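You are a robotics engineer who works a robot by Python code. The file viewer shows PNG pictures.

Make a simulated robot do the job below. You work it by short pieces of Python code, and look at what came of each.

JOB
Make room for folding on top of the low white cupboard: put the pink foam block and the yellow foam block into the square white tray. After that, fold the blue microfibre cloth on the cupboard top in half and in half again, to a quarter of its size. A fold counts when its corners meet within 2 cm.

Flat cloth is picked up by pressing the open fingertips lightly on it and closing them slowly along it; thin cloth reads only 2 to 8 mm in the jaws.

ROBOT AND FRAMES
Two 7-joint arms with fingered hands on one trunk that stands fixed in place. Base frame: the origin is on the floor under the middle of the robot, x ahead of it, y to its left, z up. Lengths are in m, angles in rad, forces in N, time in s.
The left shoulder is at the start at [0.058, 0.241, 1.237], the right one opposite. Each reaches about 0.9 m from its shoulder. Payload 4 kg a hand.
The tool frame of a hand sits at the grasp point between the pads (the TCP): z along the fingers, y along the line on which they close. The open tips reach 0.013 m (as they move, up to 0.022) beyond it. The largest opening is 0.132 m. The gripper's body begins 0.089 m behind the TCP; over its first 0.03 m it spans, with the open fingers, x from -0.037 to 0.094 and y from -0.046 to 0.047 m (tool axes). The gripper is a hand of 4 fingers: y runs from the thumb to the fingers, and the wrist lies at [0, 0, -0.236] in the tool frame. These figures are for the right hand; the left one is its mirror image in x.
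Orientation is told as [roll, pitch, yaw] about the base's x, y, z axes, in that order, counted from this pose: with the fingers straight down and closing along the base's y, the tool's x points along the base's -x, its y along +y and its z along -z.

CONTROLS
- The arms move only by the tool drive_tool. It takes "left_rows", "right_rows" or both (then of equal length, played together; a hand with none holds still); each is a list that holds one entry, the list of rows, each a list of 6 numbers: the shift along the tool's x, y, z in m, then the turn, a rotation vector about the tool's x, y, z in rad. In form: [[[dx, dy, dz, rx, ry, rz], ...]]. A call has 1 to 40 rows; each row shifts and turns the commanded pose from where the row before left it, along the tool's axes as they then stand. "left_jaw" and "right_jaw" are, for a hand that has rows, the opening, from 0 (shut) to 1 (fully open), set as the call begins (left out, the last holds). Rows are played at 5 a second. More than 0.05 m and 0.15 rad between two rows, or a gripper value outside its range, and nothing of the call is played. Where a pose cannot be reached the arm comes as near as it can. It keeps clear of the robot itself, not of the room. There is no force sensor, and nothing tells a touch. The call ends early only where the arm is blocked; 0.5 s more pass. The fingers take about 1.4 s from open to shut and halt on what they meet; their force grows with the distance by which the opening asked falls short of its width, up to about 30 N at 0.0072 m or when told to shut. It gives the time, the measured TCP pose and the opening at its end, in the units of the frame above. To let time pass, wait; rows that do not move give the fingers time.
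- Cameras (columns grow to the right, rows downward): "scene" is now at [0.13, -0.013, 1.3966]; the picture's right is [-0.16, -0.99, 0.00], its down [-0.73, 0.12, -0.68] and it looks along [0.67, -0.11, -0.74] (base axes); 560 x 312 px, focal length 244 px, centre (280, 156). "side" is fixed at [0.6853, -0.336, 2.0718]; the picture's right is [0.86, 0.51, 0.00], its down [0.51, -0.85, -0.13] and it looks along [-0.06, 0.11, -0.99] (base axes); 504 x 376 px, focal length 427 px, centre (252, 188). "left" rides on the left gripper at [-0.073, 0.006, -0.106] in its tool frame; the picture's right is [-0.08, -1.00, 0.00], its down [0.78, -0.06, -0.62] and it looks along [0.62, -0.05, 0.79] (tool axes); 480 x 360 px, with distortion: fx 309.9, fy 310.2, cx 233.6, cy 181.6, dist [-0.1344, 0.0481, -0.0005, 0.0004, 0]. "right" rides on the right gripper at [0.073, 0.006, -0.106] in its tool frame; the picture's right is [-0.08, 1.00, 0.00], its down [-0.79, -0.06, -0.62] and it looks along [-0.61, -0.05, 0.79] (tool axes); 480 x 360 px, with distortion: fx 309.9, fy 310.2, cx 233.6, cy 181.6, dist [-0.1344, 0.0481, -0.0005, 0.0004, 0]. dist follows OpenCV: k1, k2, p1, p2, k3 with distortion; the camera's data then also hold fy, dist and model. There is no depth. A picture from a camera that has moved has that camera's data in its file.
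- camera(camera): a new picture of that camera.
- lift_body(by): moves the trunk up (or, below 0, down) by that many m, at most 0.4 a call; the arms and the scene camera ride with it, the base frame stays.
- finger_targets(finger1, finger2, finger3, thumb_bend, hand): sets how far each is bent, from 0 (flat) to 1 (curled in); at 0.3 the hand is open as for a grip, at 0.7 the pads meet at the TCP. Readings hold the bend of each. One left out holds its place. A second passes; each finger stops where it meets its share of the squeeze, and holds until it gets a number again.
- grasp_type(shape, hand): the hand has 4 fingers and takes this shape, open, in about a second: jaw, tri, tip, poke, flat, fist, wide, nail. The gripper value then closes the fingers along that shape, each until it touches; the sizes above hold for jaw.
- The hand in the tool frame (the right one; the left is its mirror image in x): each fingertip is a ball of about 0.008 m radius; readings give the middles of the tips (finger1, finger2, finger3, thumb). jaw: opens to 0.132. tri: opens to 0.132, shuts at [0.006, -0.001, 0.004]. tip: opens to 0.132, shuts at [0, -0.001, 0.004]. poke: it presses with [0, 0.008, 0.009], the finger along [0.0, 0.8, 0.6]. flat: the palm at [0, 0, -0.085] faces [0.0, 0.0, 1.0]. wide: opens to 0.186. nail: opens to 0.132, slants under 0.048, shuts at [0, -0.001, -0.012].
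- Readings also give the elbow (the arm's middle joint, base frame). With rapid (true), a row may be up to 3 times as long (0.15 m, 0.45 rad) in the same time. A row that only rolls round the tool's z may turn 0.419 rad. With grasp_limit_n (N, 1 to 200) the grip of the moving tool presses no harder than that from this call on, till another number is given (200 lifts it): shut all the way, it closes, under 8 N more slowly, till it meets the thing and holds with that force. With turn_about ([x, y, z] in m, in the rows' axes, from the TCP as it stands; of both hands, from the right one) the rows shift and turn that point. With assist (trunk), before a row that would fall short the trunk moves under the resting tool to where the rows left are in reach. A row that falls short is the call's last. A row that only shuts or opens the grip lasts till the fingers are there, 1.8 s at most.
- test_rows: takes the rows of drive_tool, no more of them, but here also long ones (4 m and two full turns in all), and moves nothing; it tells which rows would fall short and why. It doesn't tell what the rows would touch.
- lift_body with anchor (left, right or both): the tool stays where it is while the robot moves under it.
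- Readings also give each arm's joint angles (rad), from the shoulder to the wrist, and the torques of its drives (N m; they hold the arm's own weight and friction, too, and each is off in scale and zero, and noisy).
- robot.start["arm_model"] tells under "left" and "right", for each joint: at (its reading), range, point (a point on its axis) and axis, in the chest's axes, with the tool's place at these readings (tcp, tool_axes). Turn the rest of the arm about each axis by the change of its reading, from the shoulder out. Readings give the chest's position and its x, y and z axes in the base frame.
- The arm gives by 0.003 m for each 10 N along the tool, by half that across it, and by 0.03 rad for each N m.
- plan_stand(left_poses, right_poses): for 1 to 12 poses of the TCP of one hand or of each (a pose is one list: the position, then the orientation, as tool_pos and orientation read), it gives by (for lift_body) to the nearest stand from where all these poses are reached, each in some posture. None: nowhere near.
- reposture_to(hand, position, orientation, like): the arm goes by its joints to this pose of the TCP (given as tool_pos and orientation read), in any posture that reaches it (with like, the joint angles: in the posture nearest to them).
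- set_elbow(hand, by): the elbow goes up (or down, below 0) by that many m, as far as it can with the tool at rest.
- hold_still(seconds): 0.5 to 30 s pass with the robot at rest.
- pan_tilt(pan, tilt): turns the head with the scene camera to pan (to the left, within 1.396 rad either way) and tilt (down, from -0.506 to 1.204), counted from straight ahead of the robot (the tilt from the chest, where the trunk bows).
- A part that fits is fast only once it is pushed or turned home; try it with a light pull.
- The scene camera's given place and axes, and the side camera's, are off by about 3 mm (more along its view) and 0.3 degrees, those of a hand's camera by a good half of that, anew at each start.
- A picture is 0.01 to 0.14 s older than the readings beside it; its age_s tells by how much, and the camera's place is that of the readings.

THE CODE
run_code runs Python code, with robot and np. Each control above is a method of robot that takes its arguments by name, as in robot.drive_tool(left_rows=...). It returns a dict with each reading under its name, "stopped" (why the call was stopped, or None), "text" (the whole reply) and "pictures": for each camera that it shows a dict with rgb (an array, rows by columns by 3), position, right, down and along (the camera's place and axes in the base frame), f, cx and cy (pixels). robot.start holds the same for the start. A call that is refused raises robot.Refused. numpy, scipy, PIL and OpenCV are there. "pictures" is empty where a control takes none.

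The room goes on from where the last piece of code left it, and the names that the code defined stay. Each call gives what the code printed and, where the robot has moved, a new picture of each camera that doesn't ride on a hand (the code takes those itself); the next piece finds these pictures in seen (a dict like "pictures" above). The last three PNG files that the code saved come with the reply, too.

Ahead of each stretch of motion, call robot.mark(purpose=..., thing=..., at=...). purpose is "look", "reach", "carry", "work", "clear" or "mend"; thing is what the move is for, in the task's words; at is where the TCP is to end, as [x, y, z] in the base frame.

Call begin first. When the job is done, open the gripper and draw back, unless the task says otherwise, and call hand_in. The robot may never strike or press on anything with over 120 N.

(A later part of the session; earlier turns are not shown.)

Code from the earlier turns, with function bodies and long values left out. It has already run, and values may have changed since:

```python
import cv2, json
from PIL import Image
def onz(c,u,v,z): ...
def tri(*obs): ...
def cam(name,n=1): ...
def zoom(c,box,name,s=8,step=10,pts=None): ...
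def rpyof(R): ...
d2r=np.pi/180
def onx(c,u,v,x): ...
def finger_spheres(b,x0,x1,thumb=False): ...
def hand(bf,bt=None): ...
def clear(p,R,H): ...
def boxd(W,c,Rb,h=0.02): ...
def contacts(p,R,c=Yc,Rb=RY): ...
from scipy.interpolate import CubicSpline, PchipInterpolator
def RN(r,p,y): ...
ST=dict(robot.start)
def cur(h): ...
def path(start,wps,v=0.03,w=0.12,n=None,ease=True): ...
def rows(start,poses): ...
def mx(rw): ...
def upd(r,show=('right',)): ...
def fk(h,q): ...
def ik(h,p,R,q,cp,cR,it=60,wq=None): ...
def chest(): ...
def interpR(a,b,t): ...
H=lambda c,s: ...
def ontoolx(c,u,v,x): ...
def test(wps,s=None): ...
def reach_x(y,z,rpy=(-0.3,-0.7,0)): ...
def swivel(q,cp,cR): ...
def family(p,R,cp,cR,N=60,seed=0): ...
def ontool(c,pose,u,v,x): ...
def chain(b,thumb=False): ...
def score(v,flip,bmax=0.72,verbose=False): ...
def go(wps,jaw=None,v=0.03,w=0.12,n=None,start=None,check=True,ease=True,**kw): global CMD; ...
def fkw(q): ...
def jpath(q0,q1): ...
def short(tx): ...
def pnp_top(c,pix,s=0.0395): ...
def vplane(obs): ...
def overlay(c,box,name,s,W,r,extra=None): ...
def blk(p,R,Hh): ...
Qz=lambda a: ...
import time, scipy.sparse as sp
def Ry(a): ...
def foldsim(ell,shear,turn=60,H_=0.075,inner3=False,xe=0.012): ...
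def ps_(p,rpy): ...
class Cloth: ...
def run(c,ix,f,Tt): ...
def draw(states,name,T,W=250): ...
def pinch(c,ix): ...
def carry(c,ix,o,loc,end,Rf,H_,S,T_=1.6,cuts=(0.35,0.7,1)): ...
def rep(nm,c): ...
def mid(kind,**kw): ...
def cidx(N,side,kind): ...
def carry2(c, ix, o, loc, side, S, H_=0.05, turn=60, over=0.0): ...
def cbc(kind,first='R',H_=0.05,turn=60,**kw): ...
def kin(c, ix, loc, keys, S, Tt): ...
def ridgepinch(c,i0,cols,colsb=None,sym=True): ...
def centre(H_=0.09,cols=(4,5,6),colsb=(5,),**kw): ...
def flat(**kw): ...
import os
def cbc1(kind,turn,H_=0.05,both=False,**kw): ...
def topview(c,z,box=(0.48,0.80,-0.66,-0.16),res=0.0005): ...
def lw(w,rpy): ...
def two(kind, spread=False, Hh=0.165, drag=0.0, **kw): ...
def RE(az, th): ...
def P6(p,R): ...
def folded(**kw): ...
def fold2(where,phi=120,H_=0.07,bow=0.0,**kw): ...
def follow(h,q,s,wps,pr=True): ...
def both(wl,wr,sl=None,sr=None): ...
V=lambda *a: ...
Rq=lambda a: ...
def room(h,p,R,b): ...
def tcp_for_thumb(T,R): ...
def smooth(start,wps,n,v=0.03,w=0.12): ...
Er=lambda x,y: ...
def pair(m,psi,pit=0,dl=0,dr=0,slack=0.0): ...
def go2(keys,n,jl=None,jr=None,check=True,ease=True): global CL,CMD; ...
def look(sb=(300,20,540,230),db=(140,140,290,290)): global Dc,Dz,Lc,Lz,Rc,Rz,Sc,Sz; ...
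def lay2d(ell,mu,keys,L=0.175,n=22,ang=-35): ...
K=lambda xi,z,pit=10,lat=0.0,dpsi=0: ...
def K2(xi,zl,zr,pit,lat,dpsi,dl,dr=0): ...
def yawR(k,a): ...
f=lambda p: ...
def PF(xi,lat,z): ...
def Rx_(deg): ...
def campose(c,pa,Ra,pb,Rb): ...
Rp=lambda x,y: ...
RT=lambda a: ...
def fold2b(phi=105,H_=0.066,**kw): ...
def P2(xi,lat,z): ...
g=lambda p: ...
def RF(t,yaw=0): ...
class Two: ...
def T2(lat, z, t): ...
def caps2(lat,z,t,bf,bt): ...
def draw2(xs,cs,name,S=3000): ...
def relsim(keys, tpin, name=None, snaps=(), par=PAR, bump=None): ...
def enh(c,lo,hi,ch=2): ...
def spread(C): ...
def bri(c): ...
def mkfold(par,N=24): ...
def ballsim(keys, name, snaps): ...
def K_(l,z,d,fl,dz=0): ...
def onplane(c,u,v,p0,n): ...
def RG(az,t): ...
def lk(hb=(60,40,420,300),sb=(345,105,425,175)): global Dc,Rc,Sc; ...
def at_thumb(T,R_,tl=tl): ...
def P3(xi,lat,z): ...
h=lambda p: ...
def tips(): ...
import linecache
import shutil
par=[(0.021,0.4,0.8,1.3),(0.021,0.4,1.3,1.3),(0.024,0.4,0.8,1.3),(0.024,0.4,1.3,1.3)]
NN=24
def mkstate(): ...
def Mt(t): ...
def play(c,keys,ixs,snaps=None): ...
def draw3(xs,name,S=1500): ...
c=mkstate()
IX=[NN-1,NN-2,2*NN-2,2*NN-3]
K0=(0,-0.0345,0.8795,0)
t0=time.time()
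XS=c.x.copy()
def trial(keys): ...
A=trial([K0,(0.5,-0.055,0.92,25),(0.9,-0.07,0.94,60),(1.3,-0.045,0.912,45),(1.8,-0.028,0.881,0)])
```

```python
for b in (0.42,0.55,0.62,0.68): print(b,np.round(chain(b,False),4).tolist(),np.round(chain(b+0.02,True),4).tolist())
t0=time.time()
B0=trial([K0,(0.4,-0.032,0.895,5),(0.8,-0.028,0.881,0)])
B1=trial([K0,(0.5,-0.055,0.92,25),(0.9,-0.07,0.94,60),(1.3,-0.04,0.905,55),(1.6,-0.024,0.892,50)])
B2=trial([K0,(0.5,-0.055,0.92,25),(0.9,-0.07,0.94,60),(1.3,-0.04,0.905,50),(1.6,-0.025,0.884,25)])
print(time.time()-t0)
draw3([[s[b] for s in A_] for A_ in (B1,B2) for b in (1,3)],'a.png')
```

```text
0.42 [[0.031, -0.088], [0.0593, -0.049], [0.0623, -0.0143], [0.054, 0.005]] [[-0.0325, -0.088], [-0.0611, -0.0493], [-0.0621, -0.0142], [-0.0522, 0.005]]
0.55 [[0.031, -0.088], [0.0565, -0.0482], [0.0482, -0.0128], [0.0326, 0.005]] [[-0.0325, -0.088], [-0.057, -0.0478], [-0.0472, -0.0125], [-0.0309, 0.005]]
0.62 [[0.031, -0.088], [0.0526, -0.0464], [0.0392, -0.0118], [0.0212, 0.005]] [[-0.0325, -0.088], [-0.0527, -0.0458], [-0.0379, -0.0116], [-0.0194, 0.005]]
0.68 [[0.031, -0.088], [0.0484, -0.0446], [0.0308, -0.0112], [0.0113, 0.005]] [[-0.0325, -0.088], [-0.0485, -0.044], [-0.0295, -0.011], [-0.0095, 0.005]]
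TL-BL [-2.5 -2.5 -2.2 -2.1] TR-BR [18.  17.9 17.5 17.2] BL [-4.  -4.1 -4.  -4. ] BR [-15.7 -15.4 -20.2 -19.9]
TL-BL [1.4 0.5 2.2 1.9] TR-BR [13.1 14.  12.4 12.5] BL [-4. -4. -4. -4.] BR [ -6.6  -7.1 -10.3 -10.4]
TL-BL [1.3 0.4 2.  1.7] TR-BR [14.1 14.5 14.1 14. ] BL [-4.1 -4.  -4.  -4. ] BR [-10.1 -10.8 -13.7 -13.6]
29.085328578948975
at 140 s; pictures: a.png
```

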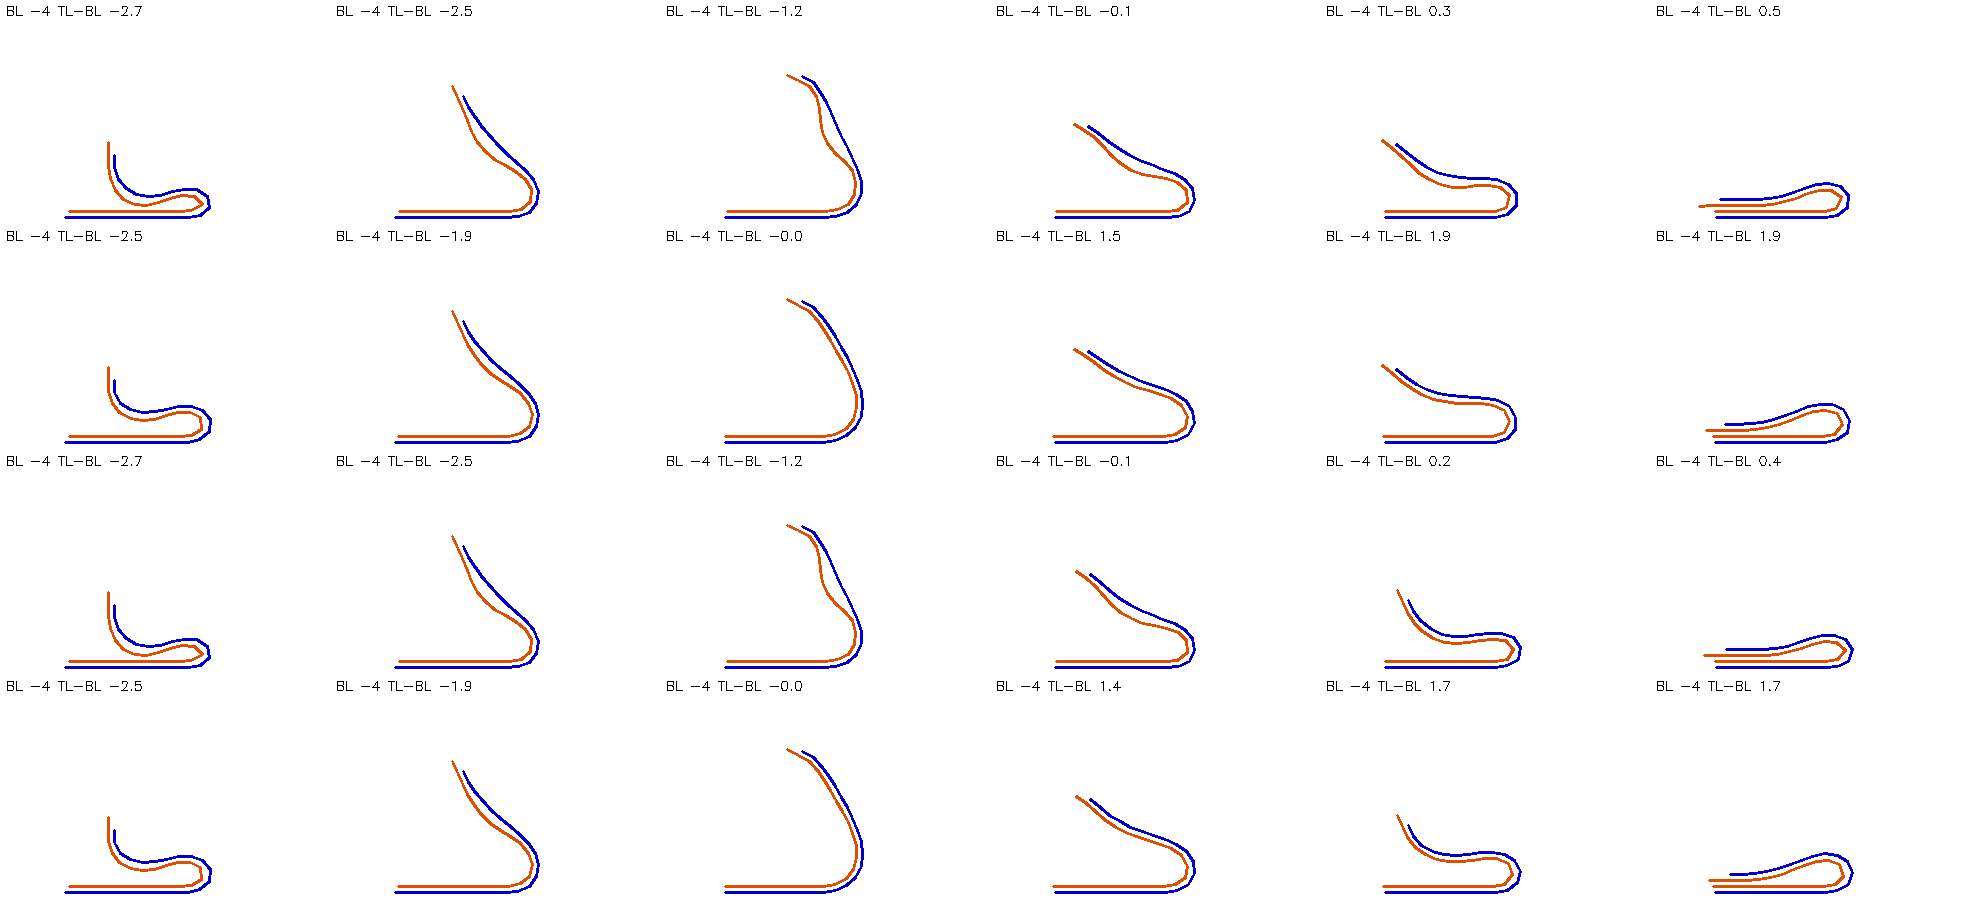

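```python
t0=time.time()
par=[(0.021,0.3,1.3,1.3),(0.022,0.3,2.0,1.3),(0.023,0.2,1.3,1.3),(0.023,0.3,0.8,1.3)]
for kk in ([K0,(0.5,-0.045,0.91,25),(0.9,-0.052,0.927,62),(1.3,-0.036,0.906,35),(1.8,-0.026,0.881,15)],
           [K0,(0.5,-0.055,0.92,25),(0.9,-0.068,0.945,70),(1.2,-0.050,0.925,62),(1.5,-0.036,0.906,35),(2.0,-0.026,0.881,15)]):
    A=trial(kk)
    print([((s[:,NN,0]-s[:,0,0])*1000).round(1).tolist() for s in A])
p,R=cur('right');pc=(np.array(ST['right_fingertips'][1])+np.array(ST['right_fingertips'][3]))/2;print(pc,h(p+R@pc))
wp=[at_thumb(P3(0.022,l,z),RG(50,t),pc) for l,z,t in ((-0.042,0.897,0),(-0.055,0.92,25),(-0.066,0.942,62),(-0.050,0.925,55),(-0.036,0.906,28))]
print(robot.test_rows(right_rows=[rows((p,R),wp)])['text'])
for a,b in wp: print(np.round(room('right',a,b,0.42),3),[h(a+b@np.array(t)) for t in ST['right_fingertips']])
```

```text
TL-BL [-0.6 -0.2  0.5  1.1] TR-BR [15.2 14.9 14.6 14.8] BL [-4. -4. -4. -4.] BR [-12.7 -14.  -14.8 -15. ]
[[-2.7, -2.7, -2.6, -2.5], [-2.5, -2.5, -2.2, -2.1], [-1.6, -1.4, -0.9, -0.6], [-0.6, -0.4, 0.1, 0.6], [-0.3, -0.1, 0.4, 1.1], [-0.6, -0.2, 0.5, 1.1]]
TL-BL [0.7 1.2 2.3 2.9] TR-BR [14.9 14.5 14.7 14.8] BL [-4.  -4.  -3.9 -4. ] BR [-11.8 -13.7 -15.3 -15.4]
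[[-2.7, -2.7, -2.6, -2.5], [-2.5, -2.4, -2.0, -2.0], [-1.1, -0.9, -0.3, 1.1], [-0.2, 0.1, 1.5, 2.3], [0.3, 0.8, 2.1, 2.7], [0.6, 1.2, 2.4, 3.0], [0.7, 1.2, 2.3, 2.9]]
[-0.00035  0.00225  0.00355] (0.021, -0.0349, 0.8792)
every row is in reach
right fingertips at the last pose, as now bent (base frame): [[0.603, -0.228, 0.878], [0.597, -0.272, 0.899], [0.638, -0.259, 0.879], [0.587, -0.284, 0.91]]
[0.033 0.159 0.064] [(-0.0043, 0.0086, 0.8944), (0.0215, -0.0321, 0.8959), (0.0422, 0.0092, 0.8948), (0.0225, -0.0519, 0.8982)]
[0.034 0.153 0.071] [(-0.004, -0.0103, 0.8956), (0.0216, -0.0465, 0.9148), (0.0425, -0.0095, 0.8968), (0.0224, -0.0635, 0.9252)]
[0.033 0.145 0.06 ] [(-0.0028, -0.0452, 0.8949), (0.0219, -0.0623, 0.9327), (0.0437, -0.0433, 0.8968), (0.0221, -0.0697, 0.9513)]
[0.019 0.142 0.051] [(-0.0031, -0.0236, 0.8809), (0.0218, -0.0452, 0.9162), (0.0434, -0.022, 0.8827), (0.0222, -0.0548, 0.9338)]
[0.017 0.152 0.051] [(-0.004, 0.0073, 0.8793), (0.0216, -0.0278, 0.9003), (0.0426, 0.0083, 0.8805), (0.0224, -0.0442, 0.9117)]
at 140 s; pictures: scene, side
```

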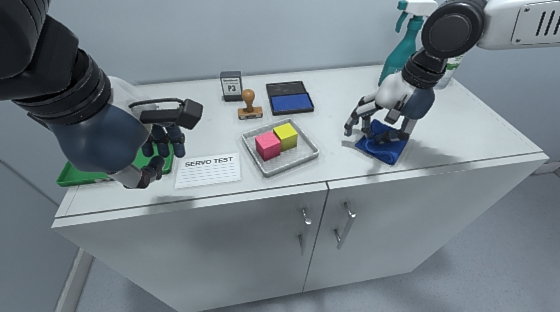

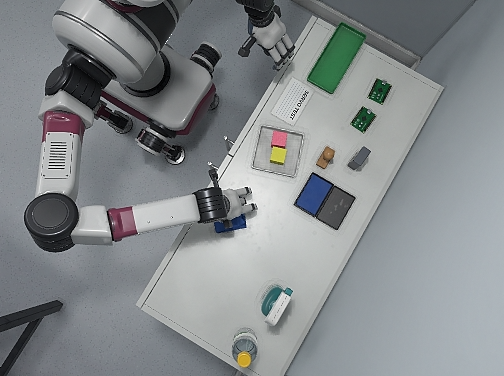

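```python
Rc=cam('right',8);Rc15=Rc;P15=cur('right');Sc15=cam('scene',8);Dc15=cam('side',6)
zoom(enh(Rc,45,170),(250,55,320,125),'ref.png',14)
wp=[at_thumb(P3(x_,l,z),RG(50,t),pc) for x_,l,z,t in ((0.0215,-0.039,0.895,-2),(0.022,-0.048,0.914,22),(0.023,-0.056,0.932,56))]
robot.mark(purpose='mend',thing='blue microfibre cloth',at=[float(a) for a in wp[-1][0]])
r=go(wp,v=0.009,w=0.11,start=cur('right'))
print(tips())
time.sleep(0.5)
Rc=cam('right',6);Sc=cam('scene',6);Dc=cam('side',4)
zoom(bri(Rc),(0,0,480,360),'a.png',3,20);zoom(bri(Sc),(340,100,425,175),'b.png',13)
```

```text
t 143.1 stopped None
right [0.5817, -0.2912, 0.9336] [-56.3  -0.3 -40.2] gap 0.0531 bend [0.42, 0.7, 0.42, 0.69] 
  q [2.421, 0.068, 0.436, 1.211, -0.86, -1.892, -0.344] elbow [0.4475, -0.2521, 1.2242] 
  tq [18.58, 1.83, 0.92, -4.92, -0.19, -0.94, -0.16]
rows (14, np.float64(0.007), np.float64(0.1)) err [-0.0004  0.001  -0.0023] [-0.5 -0.1 -0.2] ["right joints allow a turn about the tool's z of: [2.443, -2.618]"]
[(-0.0026, -0.0301, 0.8849), (0.0213, -0.0523, 0.9235), (0.0441, -0.0274, 0.8856), (0.0222, -0.0624, 0.9401)]
at 145 s; pictures: scene, side, ref.png, a.png, b.png
```

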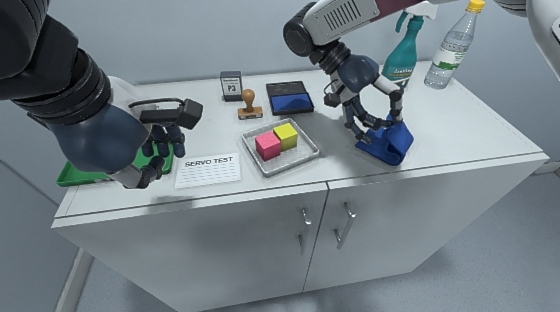

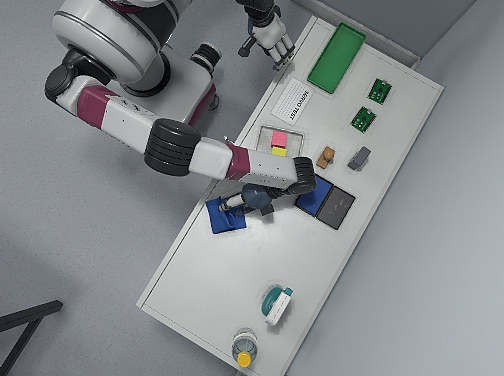

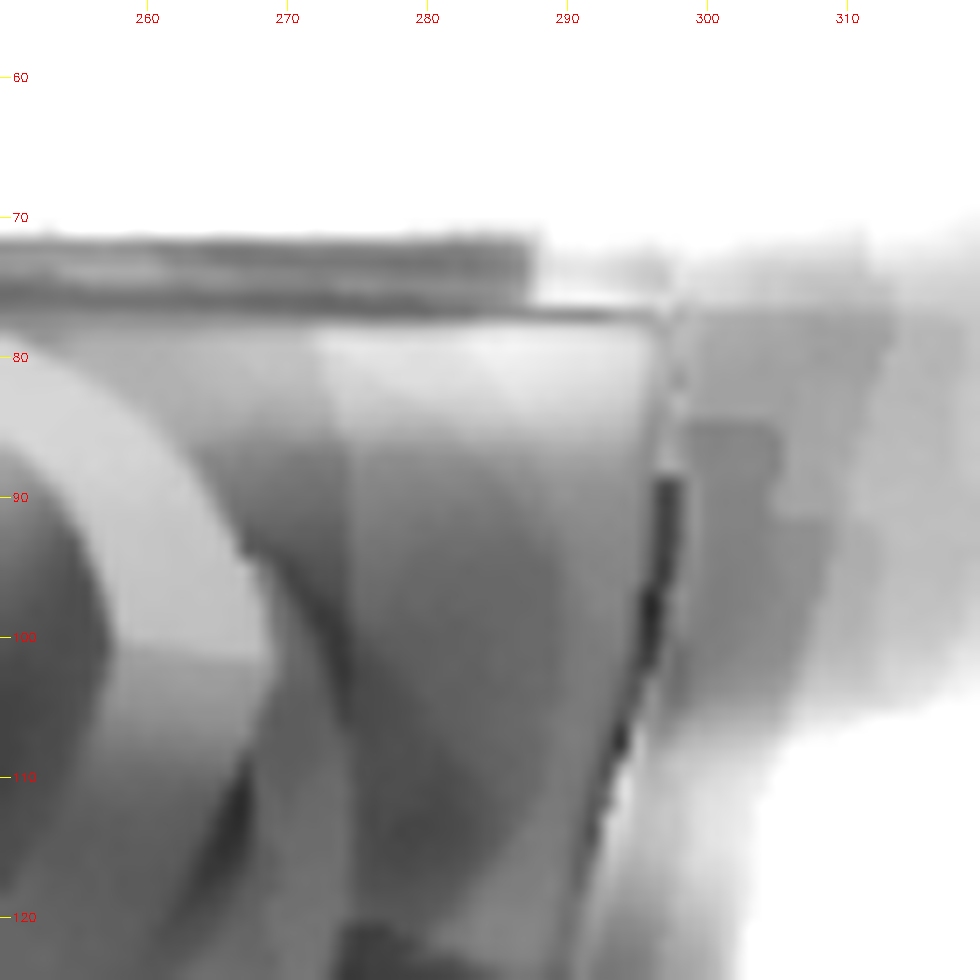

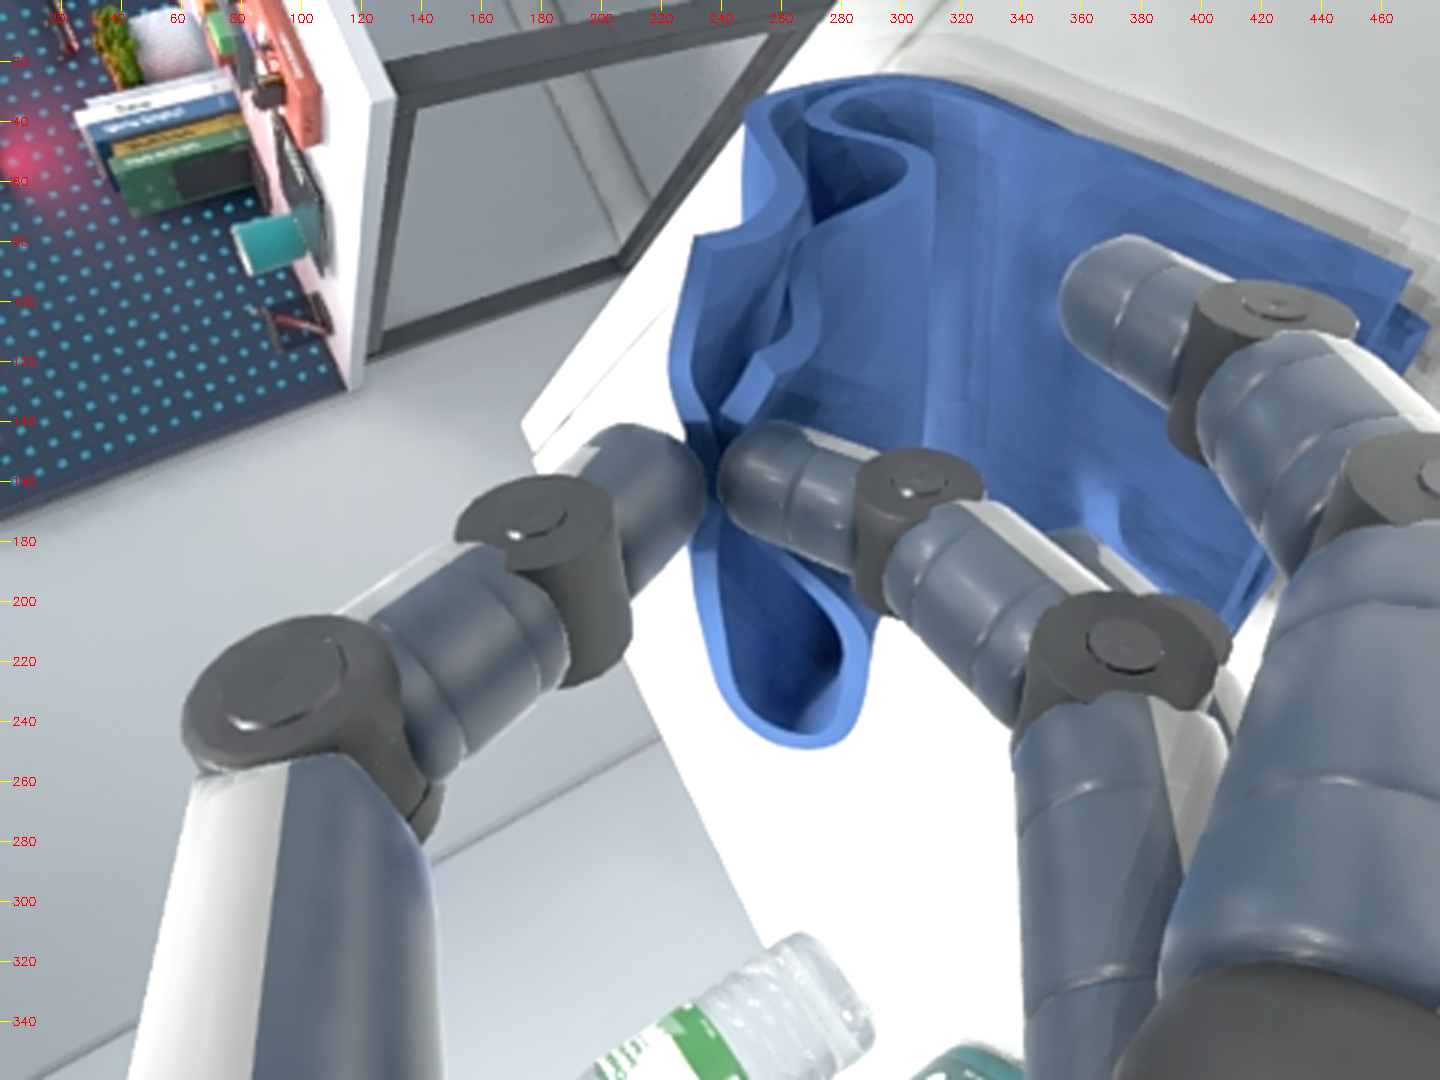

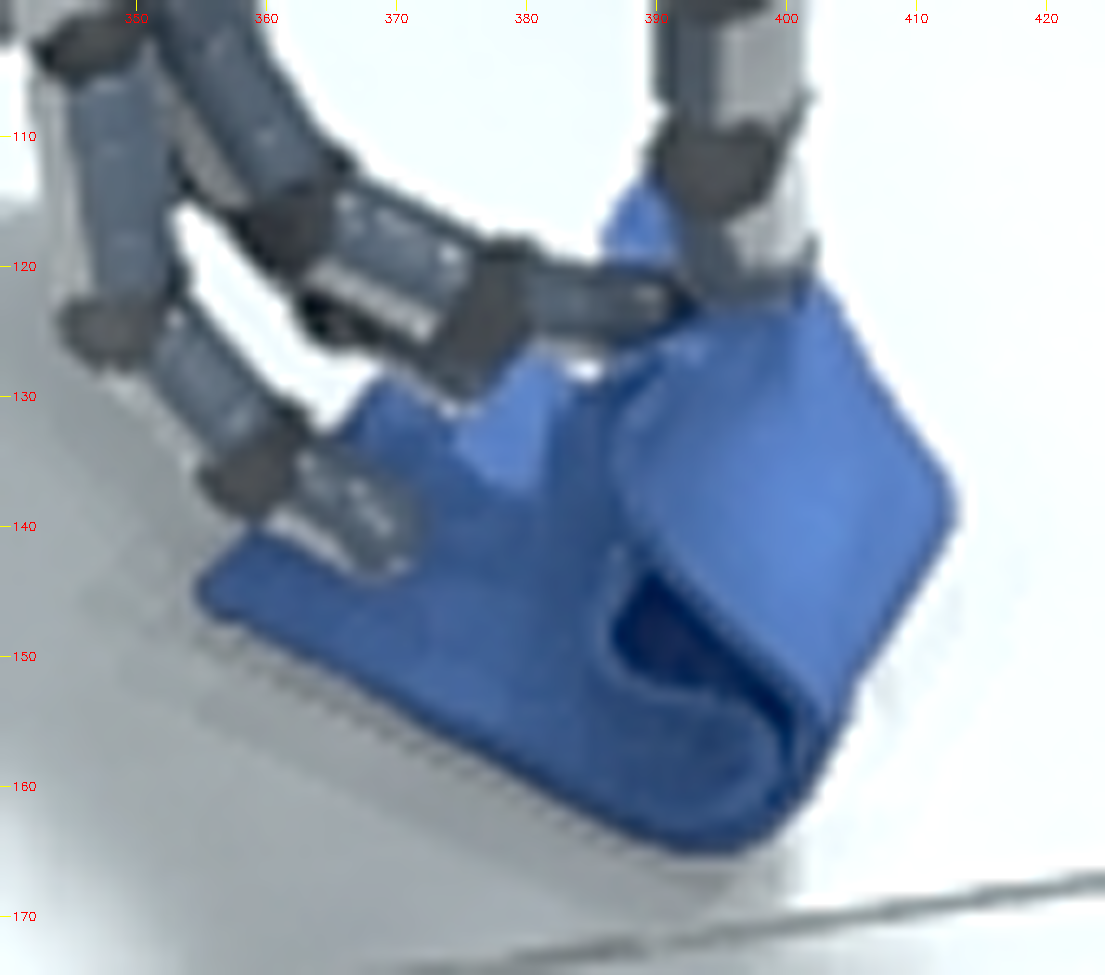

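```python
Rc16=Rc=cam('right',8);Sc16=Sc=cam('scene',10);Dc16=Dc=cam('side',8);P16=cur('right')
zoom(enh(Rc,30,190),(210,10,340,190),'a.png',7)
zoom(enh(Rc,40,190),(430,70,480,130),'b.png',14)
zoom(bri(Dc),(200,185,260,240),'c.png',16)
print('ref TL,BL',h(onz(Rc15,296.7,77.3,0.862)),h(onz(Rc15,298.3,88.6,0.857)))
print('now TL,BL',h(onz(Rc,469.5,89.7,0.862)),h(onz(Rc,476,107,0.857)))
for nm,a,b in (('TL',(296.7,77.3),(469.5,89.7)),('BL',(298.3,88.6),(476,107))):
    p,e=tri((Rc15,)+a,(Rc,)+b);print(nm,h(p),e)
for nm,a,b in (('ruck',(302,54),(386.8,148.5)),('Tloop',(269,38),(399,157)),('Bloop',(249,38),(402,158))):
    p,e=tri((Rc,)+a,(Sc,)+b);print(nm,h(p),e)
```

```text
ref TL,BL (-0.0079, -0.0067, 0.862) (-0.0007, -0.0035, 0.857)
now TL,BL (-0.0083, -0.0049, 0.862) (-0.0011, -0.0018, 0.857)
TL (-0.0071, -0.0057, 0.8594) [0.0002, 0.0002]
BL (0.0002, -0.0025, 0.8544) [0.0002, 0.0002]
ruck (-0.0089, -0.0685, 0.8871) [0.0011, 0.0011]
Tloop (-0.0104, -0.0964, 0.8817) [0.0006, 0.0006]
Bloop (-0.0121, -0.1028, 0.8872) [0.0034, 0.0034]
at 151 s; pictures: a.png, b.png, c.png
```

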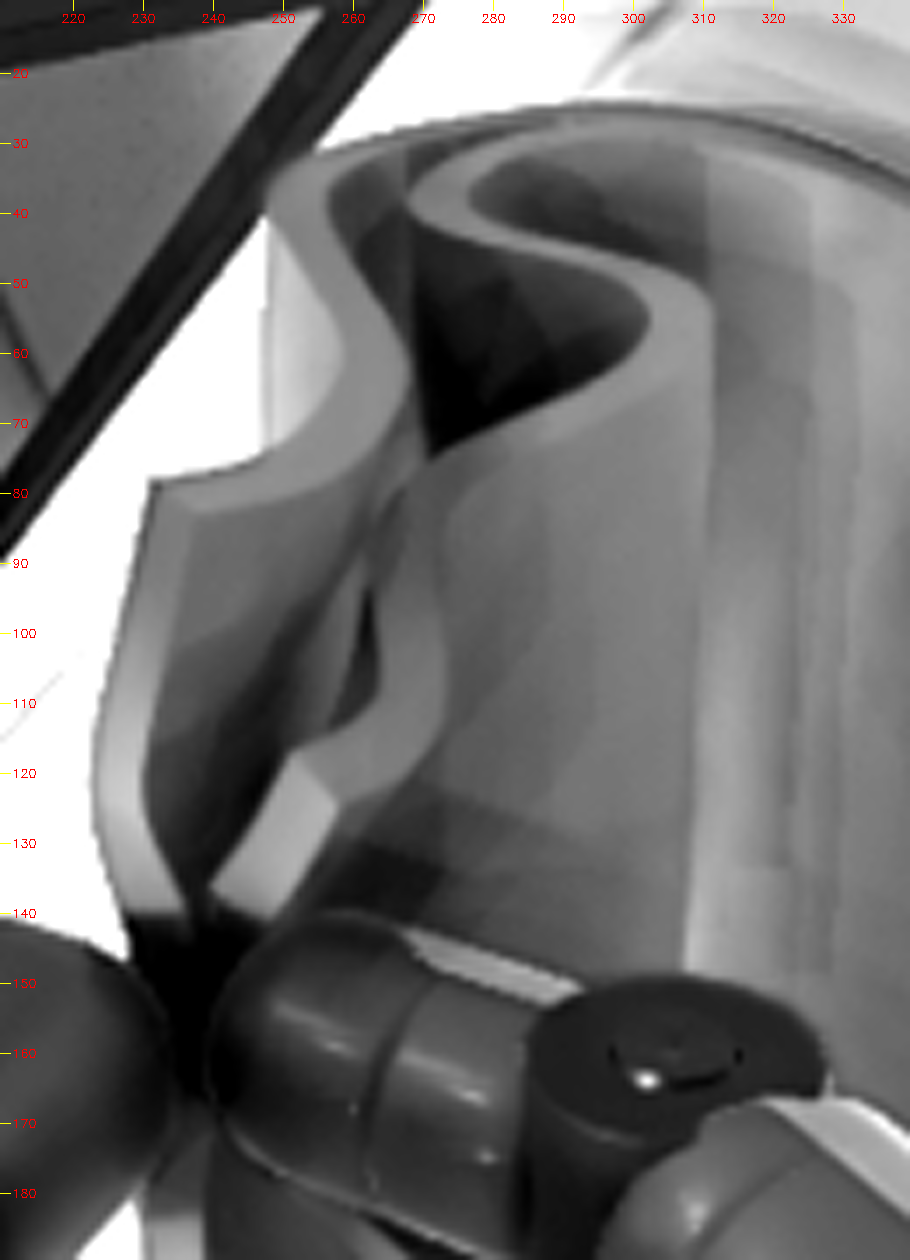

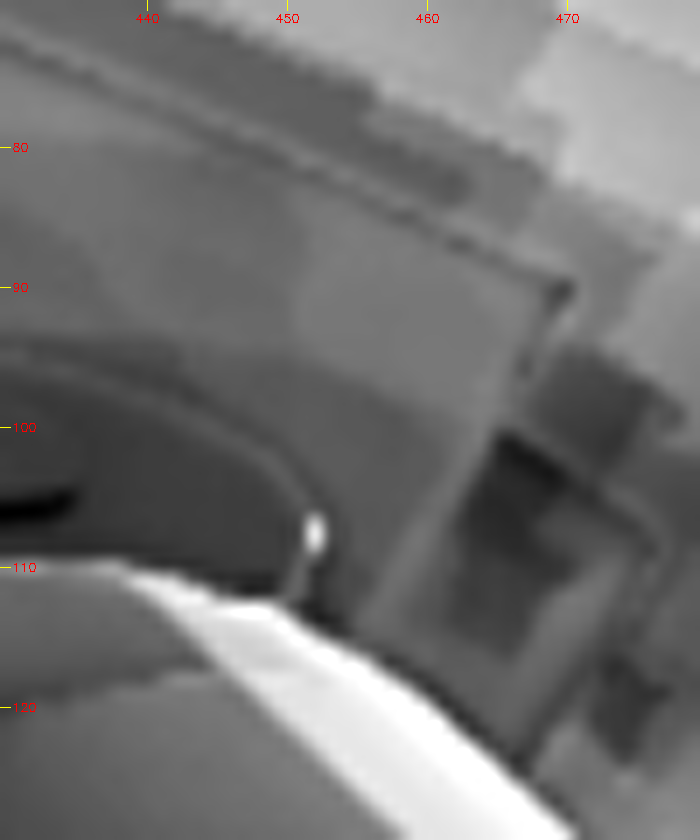

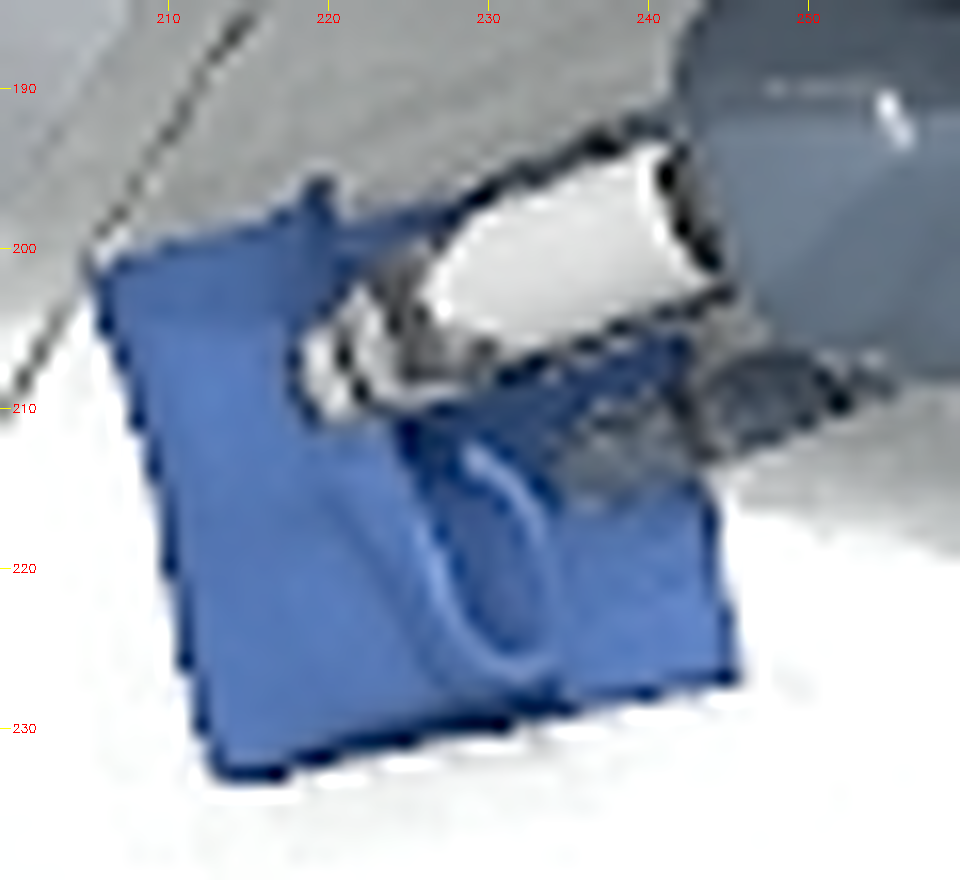

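```python
p,e=tri((Rc,234,80.5),(Dc,219.3,195.7));print('BR',h(p),e,(P16[1].T@(p-P16[0])).round(4))
par=[(0.021,0.3,2.0,1.3),(0.022,0.3,3.0,1.3),(0.022,0.15,2.0,1.3),(0.023,0.3,1.5,1.3)]
c=Two(par,N=NN,th=0.004,dt=0.00015);c.x[:]=XS
play(c,[K0,(0.5,-0.048,0.914,28),(0.9,-0.057,0.932,62)],IX)
x0=c.x[:,IX].copy();dv=np.array([-np.sin(62*d2r),-np.cos(62*d2r)])*0.006
for k in range(2500):
    q=x0.copy();q[:,2:]+=dv*min(1,k/1500);c.step(pin=(IX,q))
X1=c.x.copy()
def trial2(keys,rel=True):
    c=Two(par,N=NN,th=0.004,dt=0.00015);c.x[:]=X1;sn=[X1.copy()];play(c,keys,IX,sn)
    if rel:
        for k in range(3000): c.step()
        sn.append(c.x.copy());x=c.x
        print('TL-BL',((x[:,NN,0]-x[:,0,0])*1000).round(1),'TR-BR',((x[:,-1,0]-x[:,NN-1,0])*1000).round(1),'BL',(x[:,0,0]*1000).round(1),'BR',(x[:,NN-1,0]*1000).round(1))
    return sn
K1=(0,-0.057,0.932,62)
A=trial2([K1,(0.5,-0.055,0.962,48),(0.9,-0.040,0.985,42),(1.2,-0.028,0.998,40),(1.8,-0.058,0.95,35),(2.3,-0.045,0.915,30),(2.8,-0.026,0.881,15)])
draw3([[s[b] for s in A] for b in range(4)],'a.png',1200)
```

```text
BR (-0.0133, -0.0636, 0.9282) [0.0039, 0.0039] [ 0.0353 -0.0001  0.0095]
TL-BL [7.6 7.8 7.6 8.9] TR-BR [8.9 8.9 9.7 9.1] BL [-3.9 -3.8 13.1 -3.9] BR [-12.3 -11.9 -15.6 -13.2]
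at 151 s; pictures: none, as the robot has not moved
```

```python
def draw3(xs,name,S=1400):
    W,Hh=int(0.16*S),int(0.18*S);im=np.full((Hh*len(xs),W*len(xs[0]),3),255,np.uint8)
    for r_,row in enumerate(xs):
        for c_,x in enumerate(row):
            sub=np.full((Hh,W,3),255,np.uint8);P=lambda q:np.c_[(0.04-q[:,0])*S,Hh-8-q[:,1]*S].astype(np.int32);N=len(x)//2
            cv2.polylines(sub,[P(x[:N])],False,(0,0,200),2);cv2.polylines(sub,[P(x[N:])],False,(220,80,0),2)
            cv2.putText(sub,'BL %.0f TL-BL %.1f'%(x[0,0]*1000,(x[N,0]-x[0,0])*1000),(5,15),0,0.45,(0,0,0),1);im[r_*Hh:(r_+1)*Hh,c_*W:(c_+1)*W]=sub
    Image.fromarray(im).save(name)
draw3([[s[b] for s in A] for b in range(4)],'sim.png')
wp=[at_thumb(P3(0.023,l,z),RG(50,t),pc) for l,z,t in ((-0.055,0.962,42),(-0.040,0.985,36),(-0.028,0.998,34))]
print(robot.test_rows(right_rows=[rows(cur('right'),wp)])['text'])
```

```text
every row is in reach
right fingertips at the last pose, as now bent (base frame): [[0.608, -0.226, 0.968], [0.602, -0.269, 0.995], [0.643, -0.256, 0.968], [0.593, -0.281, 1.006]]
at 155 s; pictures: scene, side, sim.png
```

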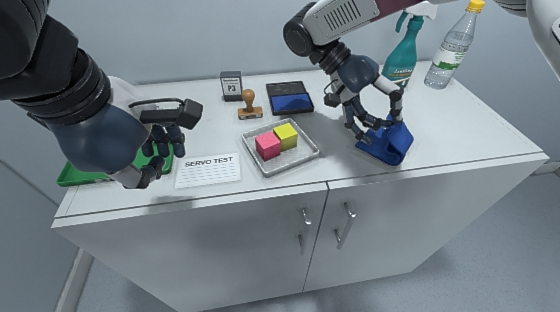

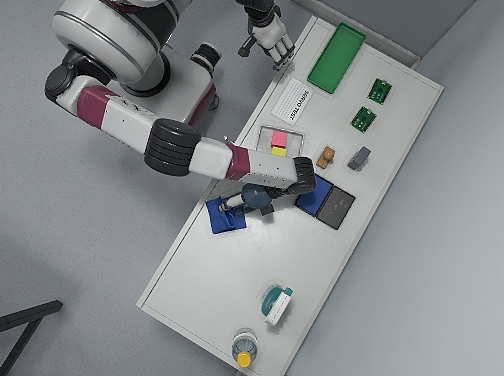

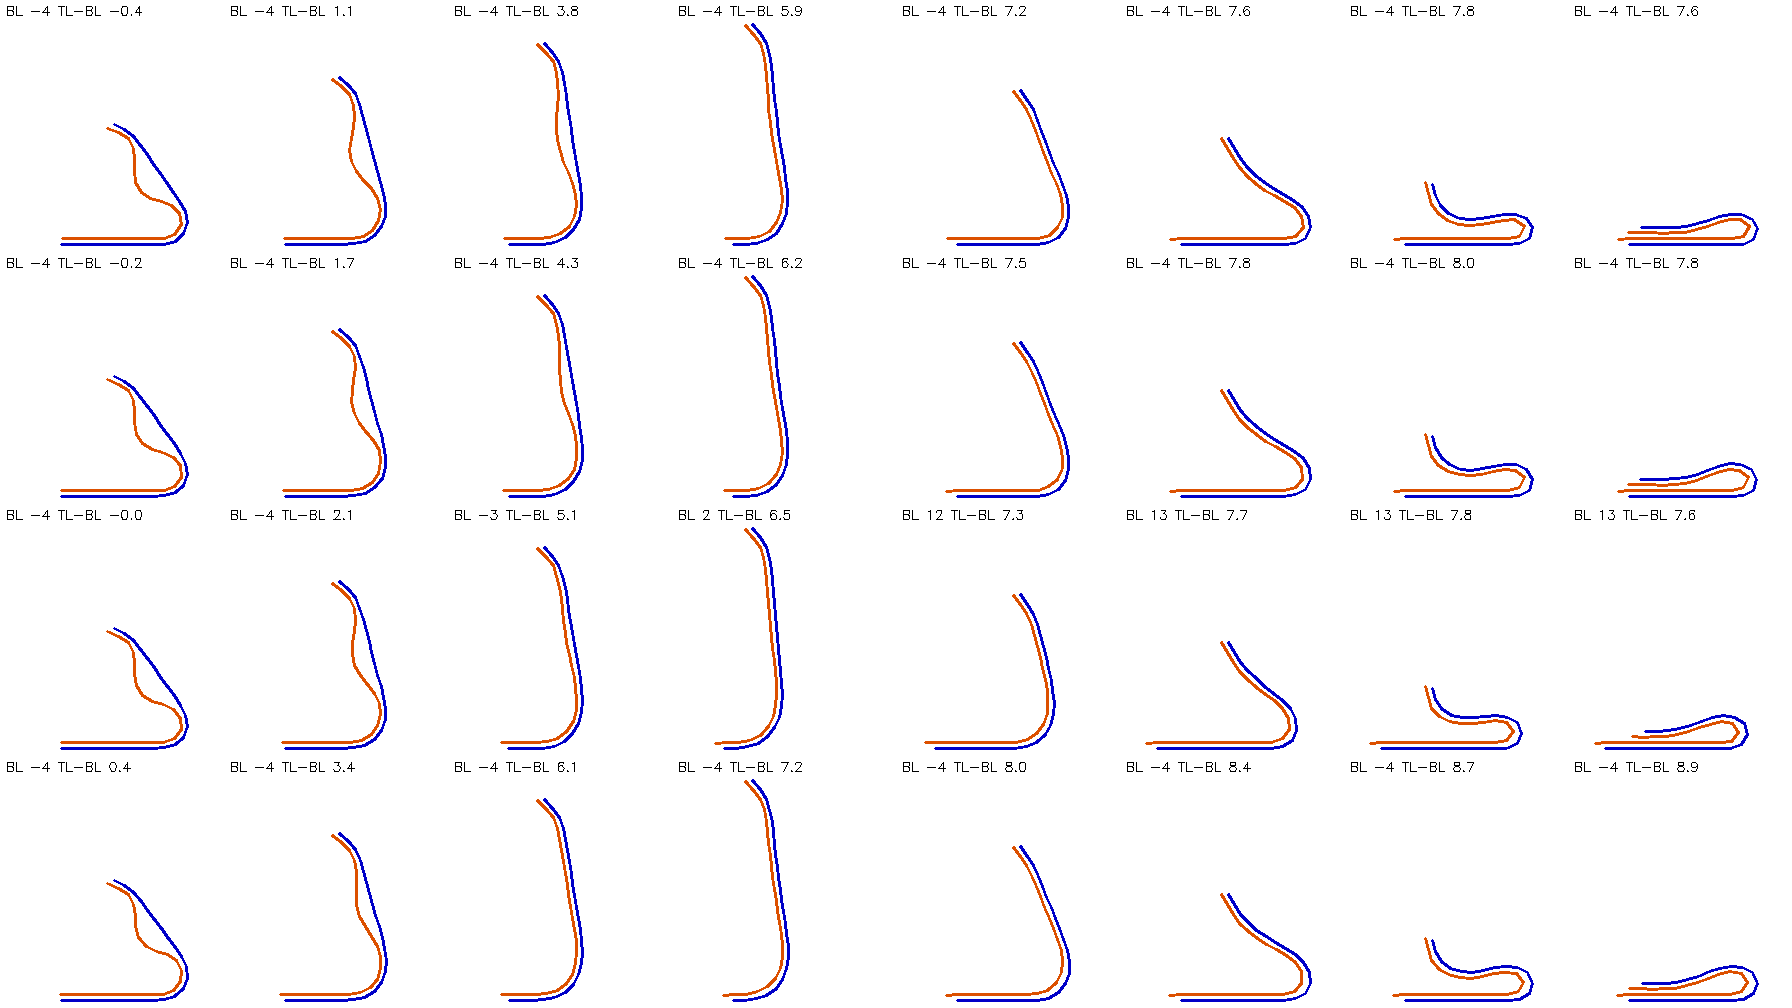

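```python
wp=[at_thumb(P3(0.023,l,z),RG(50,t),pc) for l,z,t in ((-0.057,0.960,45),(-0.046,0.983,37))]
robot.mark(purpose='mend',thing='blue microfibre cloth',at=[float(a) for a in wp[-1][0]])
r=go(wp,v=0.009,w=0.1,start=cur('right'))
print(tips(),ST['right_fingertips'])
Rc=cam('right',5);Sc=cam('scene',5);Dc=cam('side',3)
zoom(bri(Rc),(120,0,480,300),'a.png',4,20);zoom(bri(Sc),(335,75,430,175),'b.png',11);zoom(bri(Dc),(200,185,260,240),'c.png',14)
```

```text
t 157.0 stopped None
right [0.5873, -0.2873, 0.9875] [-36.6  -0.1 -39.8] gap 0.0526 bend [0.42, 0.7, 0.42, 0.69] 
  q [2.684, 0.187, 0.452, 1.368, -0.759, -1.695, -0.387] elbow [0.4053, -0.2914, 1.2975] 
  tq [16.8, 0.76, 1.49, -5.01, -0.15, -0.53, -0.05]
rows (9, np.float64(0.008), np.float64(0.05)) err [-0.0008 -0.0014  0.0003] [ 0.3 -0.3  0.2] ["right joints allow a turn about the tool's z of: [2.793, -2.793]"]
[(-0.0024, -0.0088, 0.9502), (0.0224, -0.0436, 0.9782), (0.0443, -0.0059, 0.9508), (0.0238, -0.0575, 0.9908)] [[0.0233, 0.0542, 0.0062], [0.0004, 0.0085, 0.0053], [-0.0235, 0.0541, 0.0056], [-0.0002, -0.0102, 0.0035]]
at 157 s; pictures: scene, side, a.png, b.png, c.png
```

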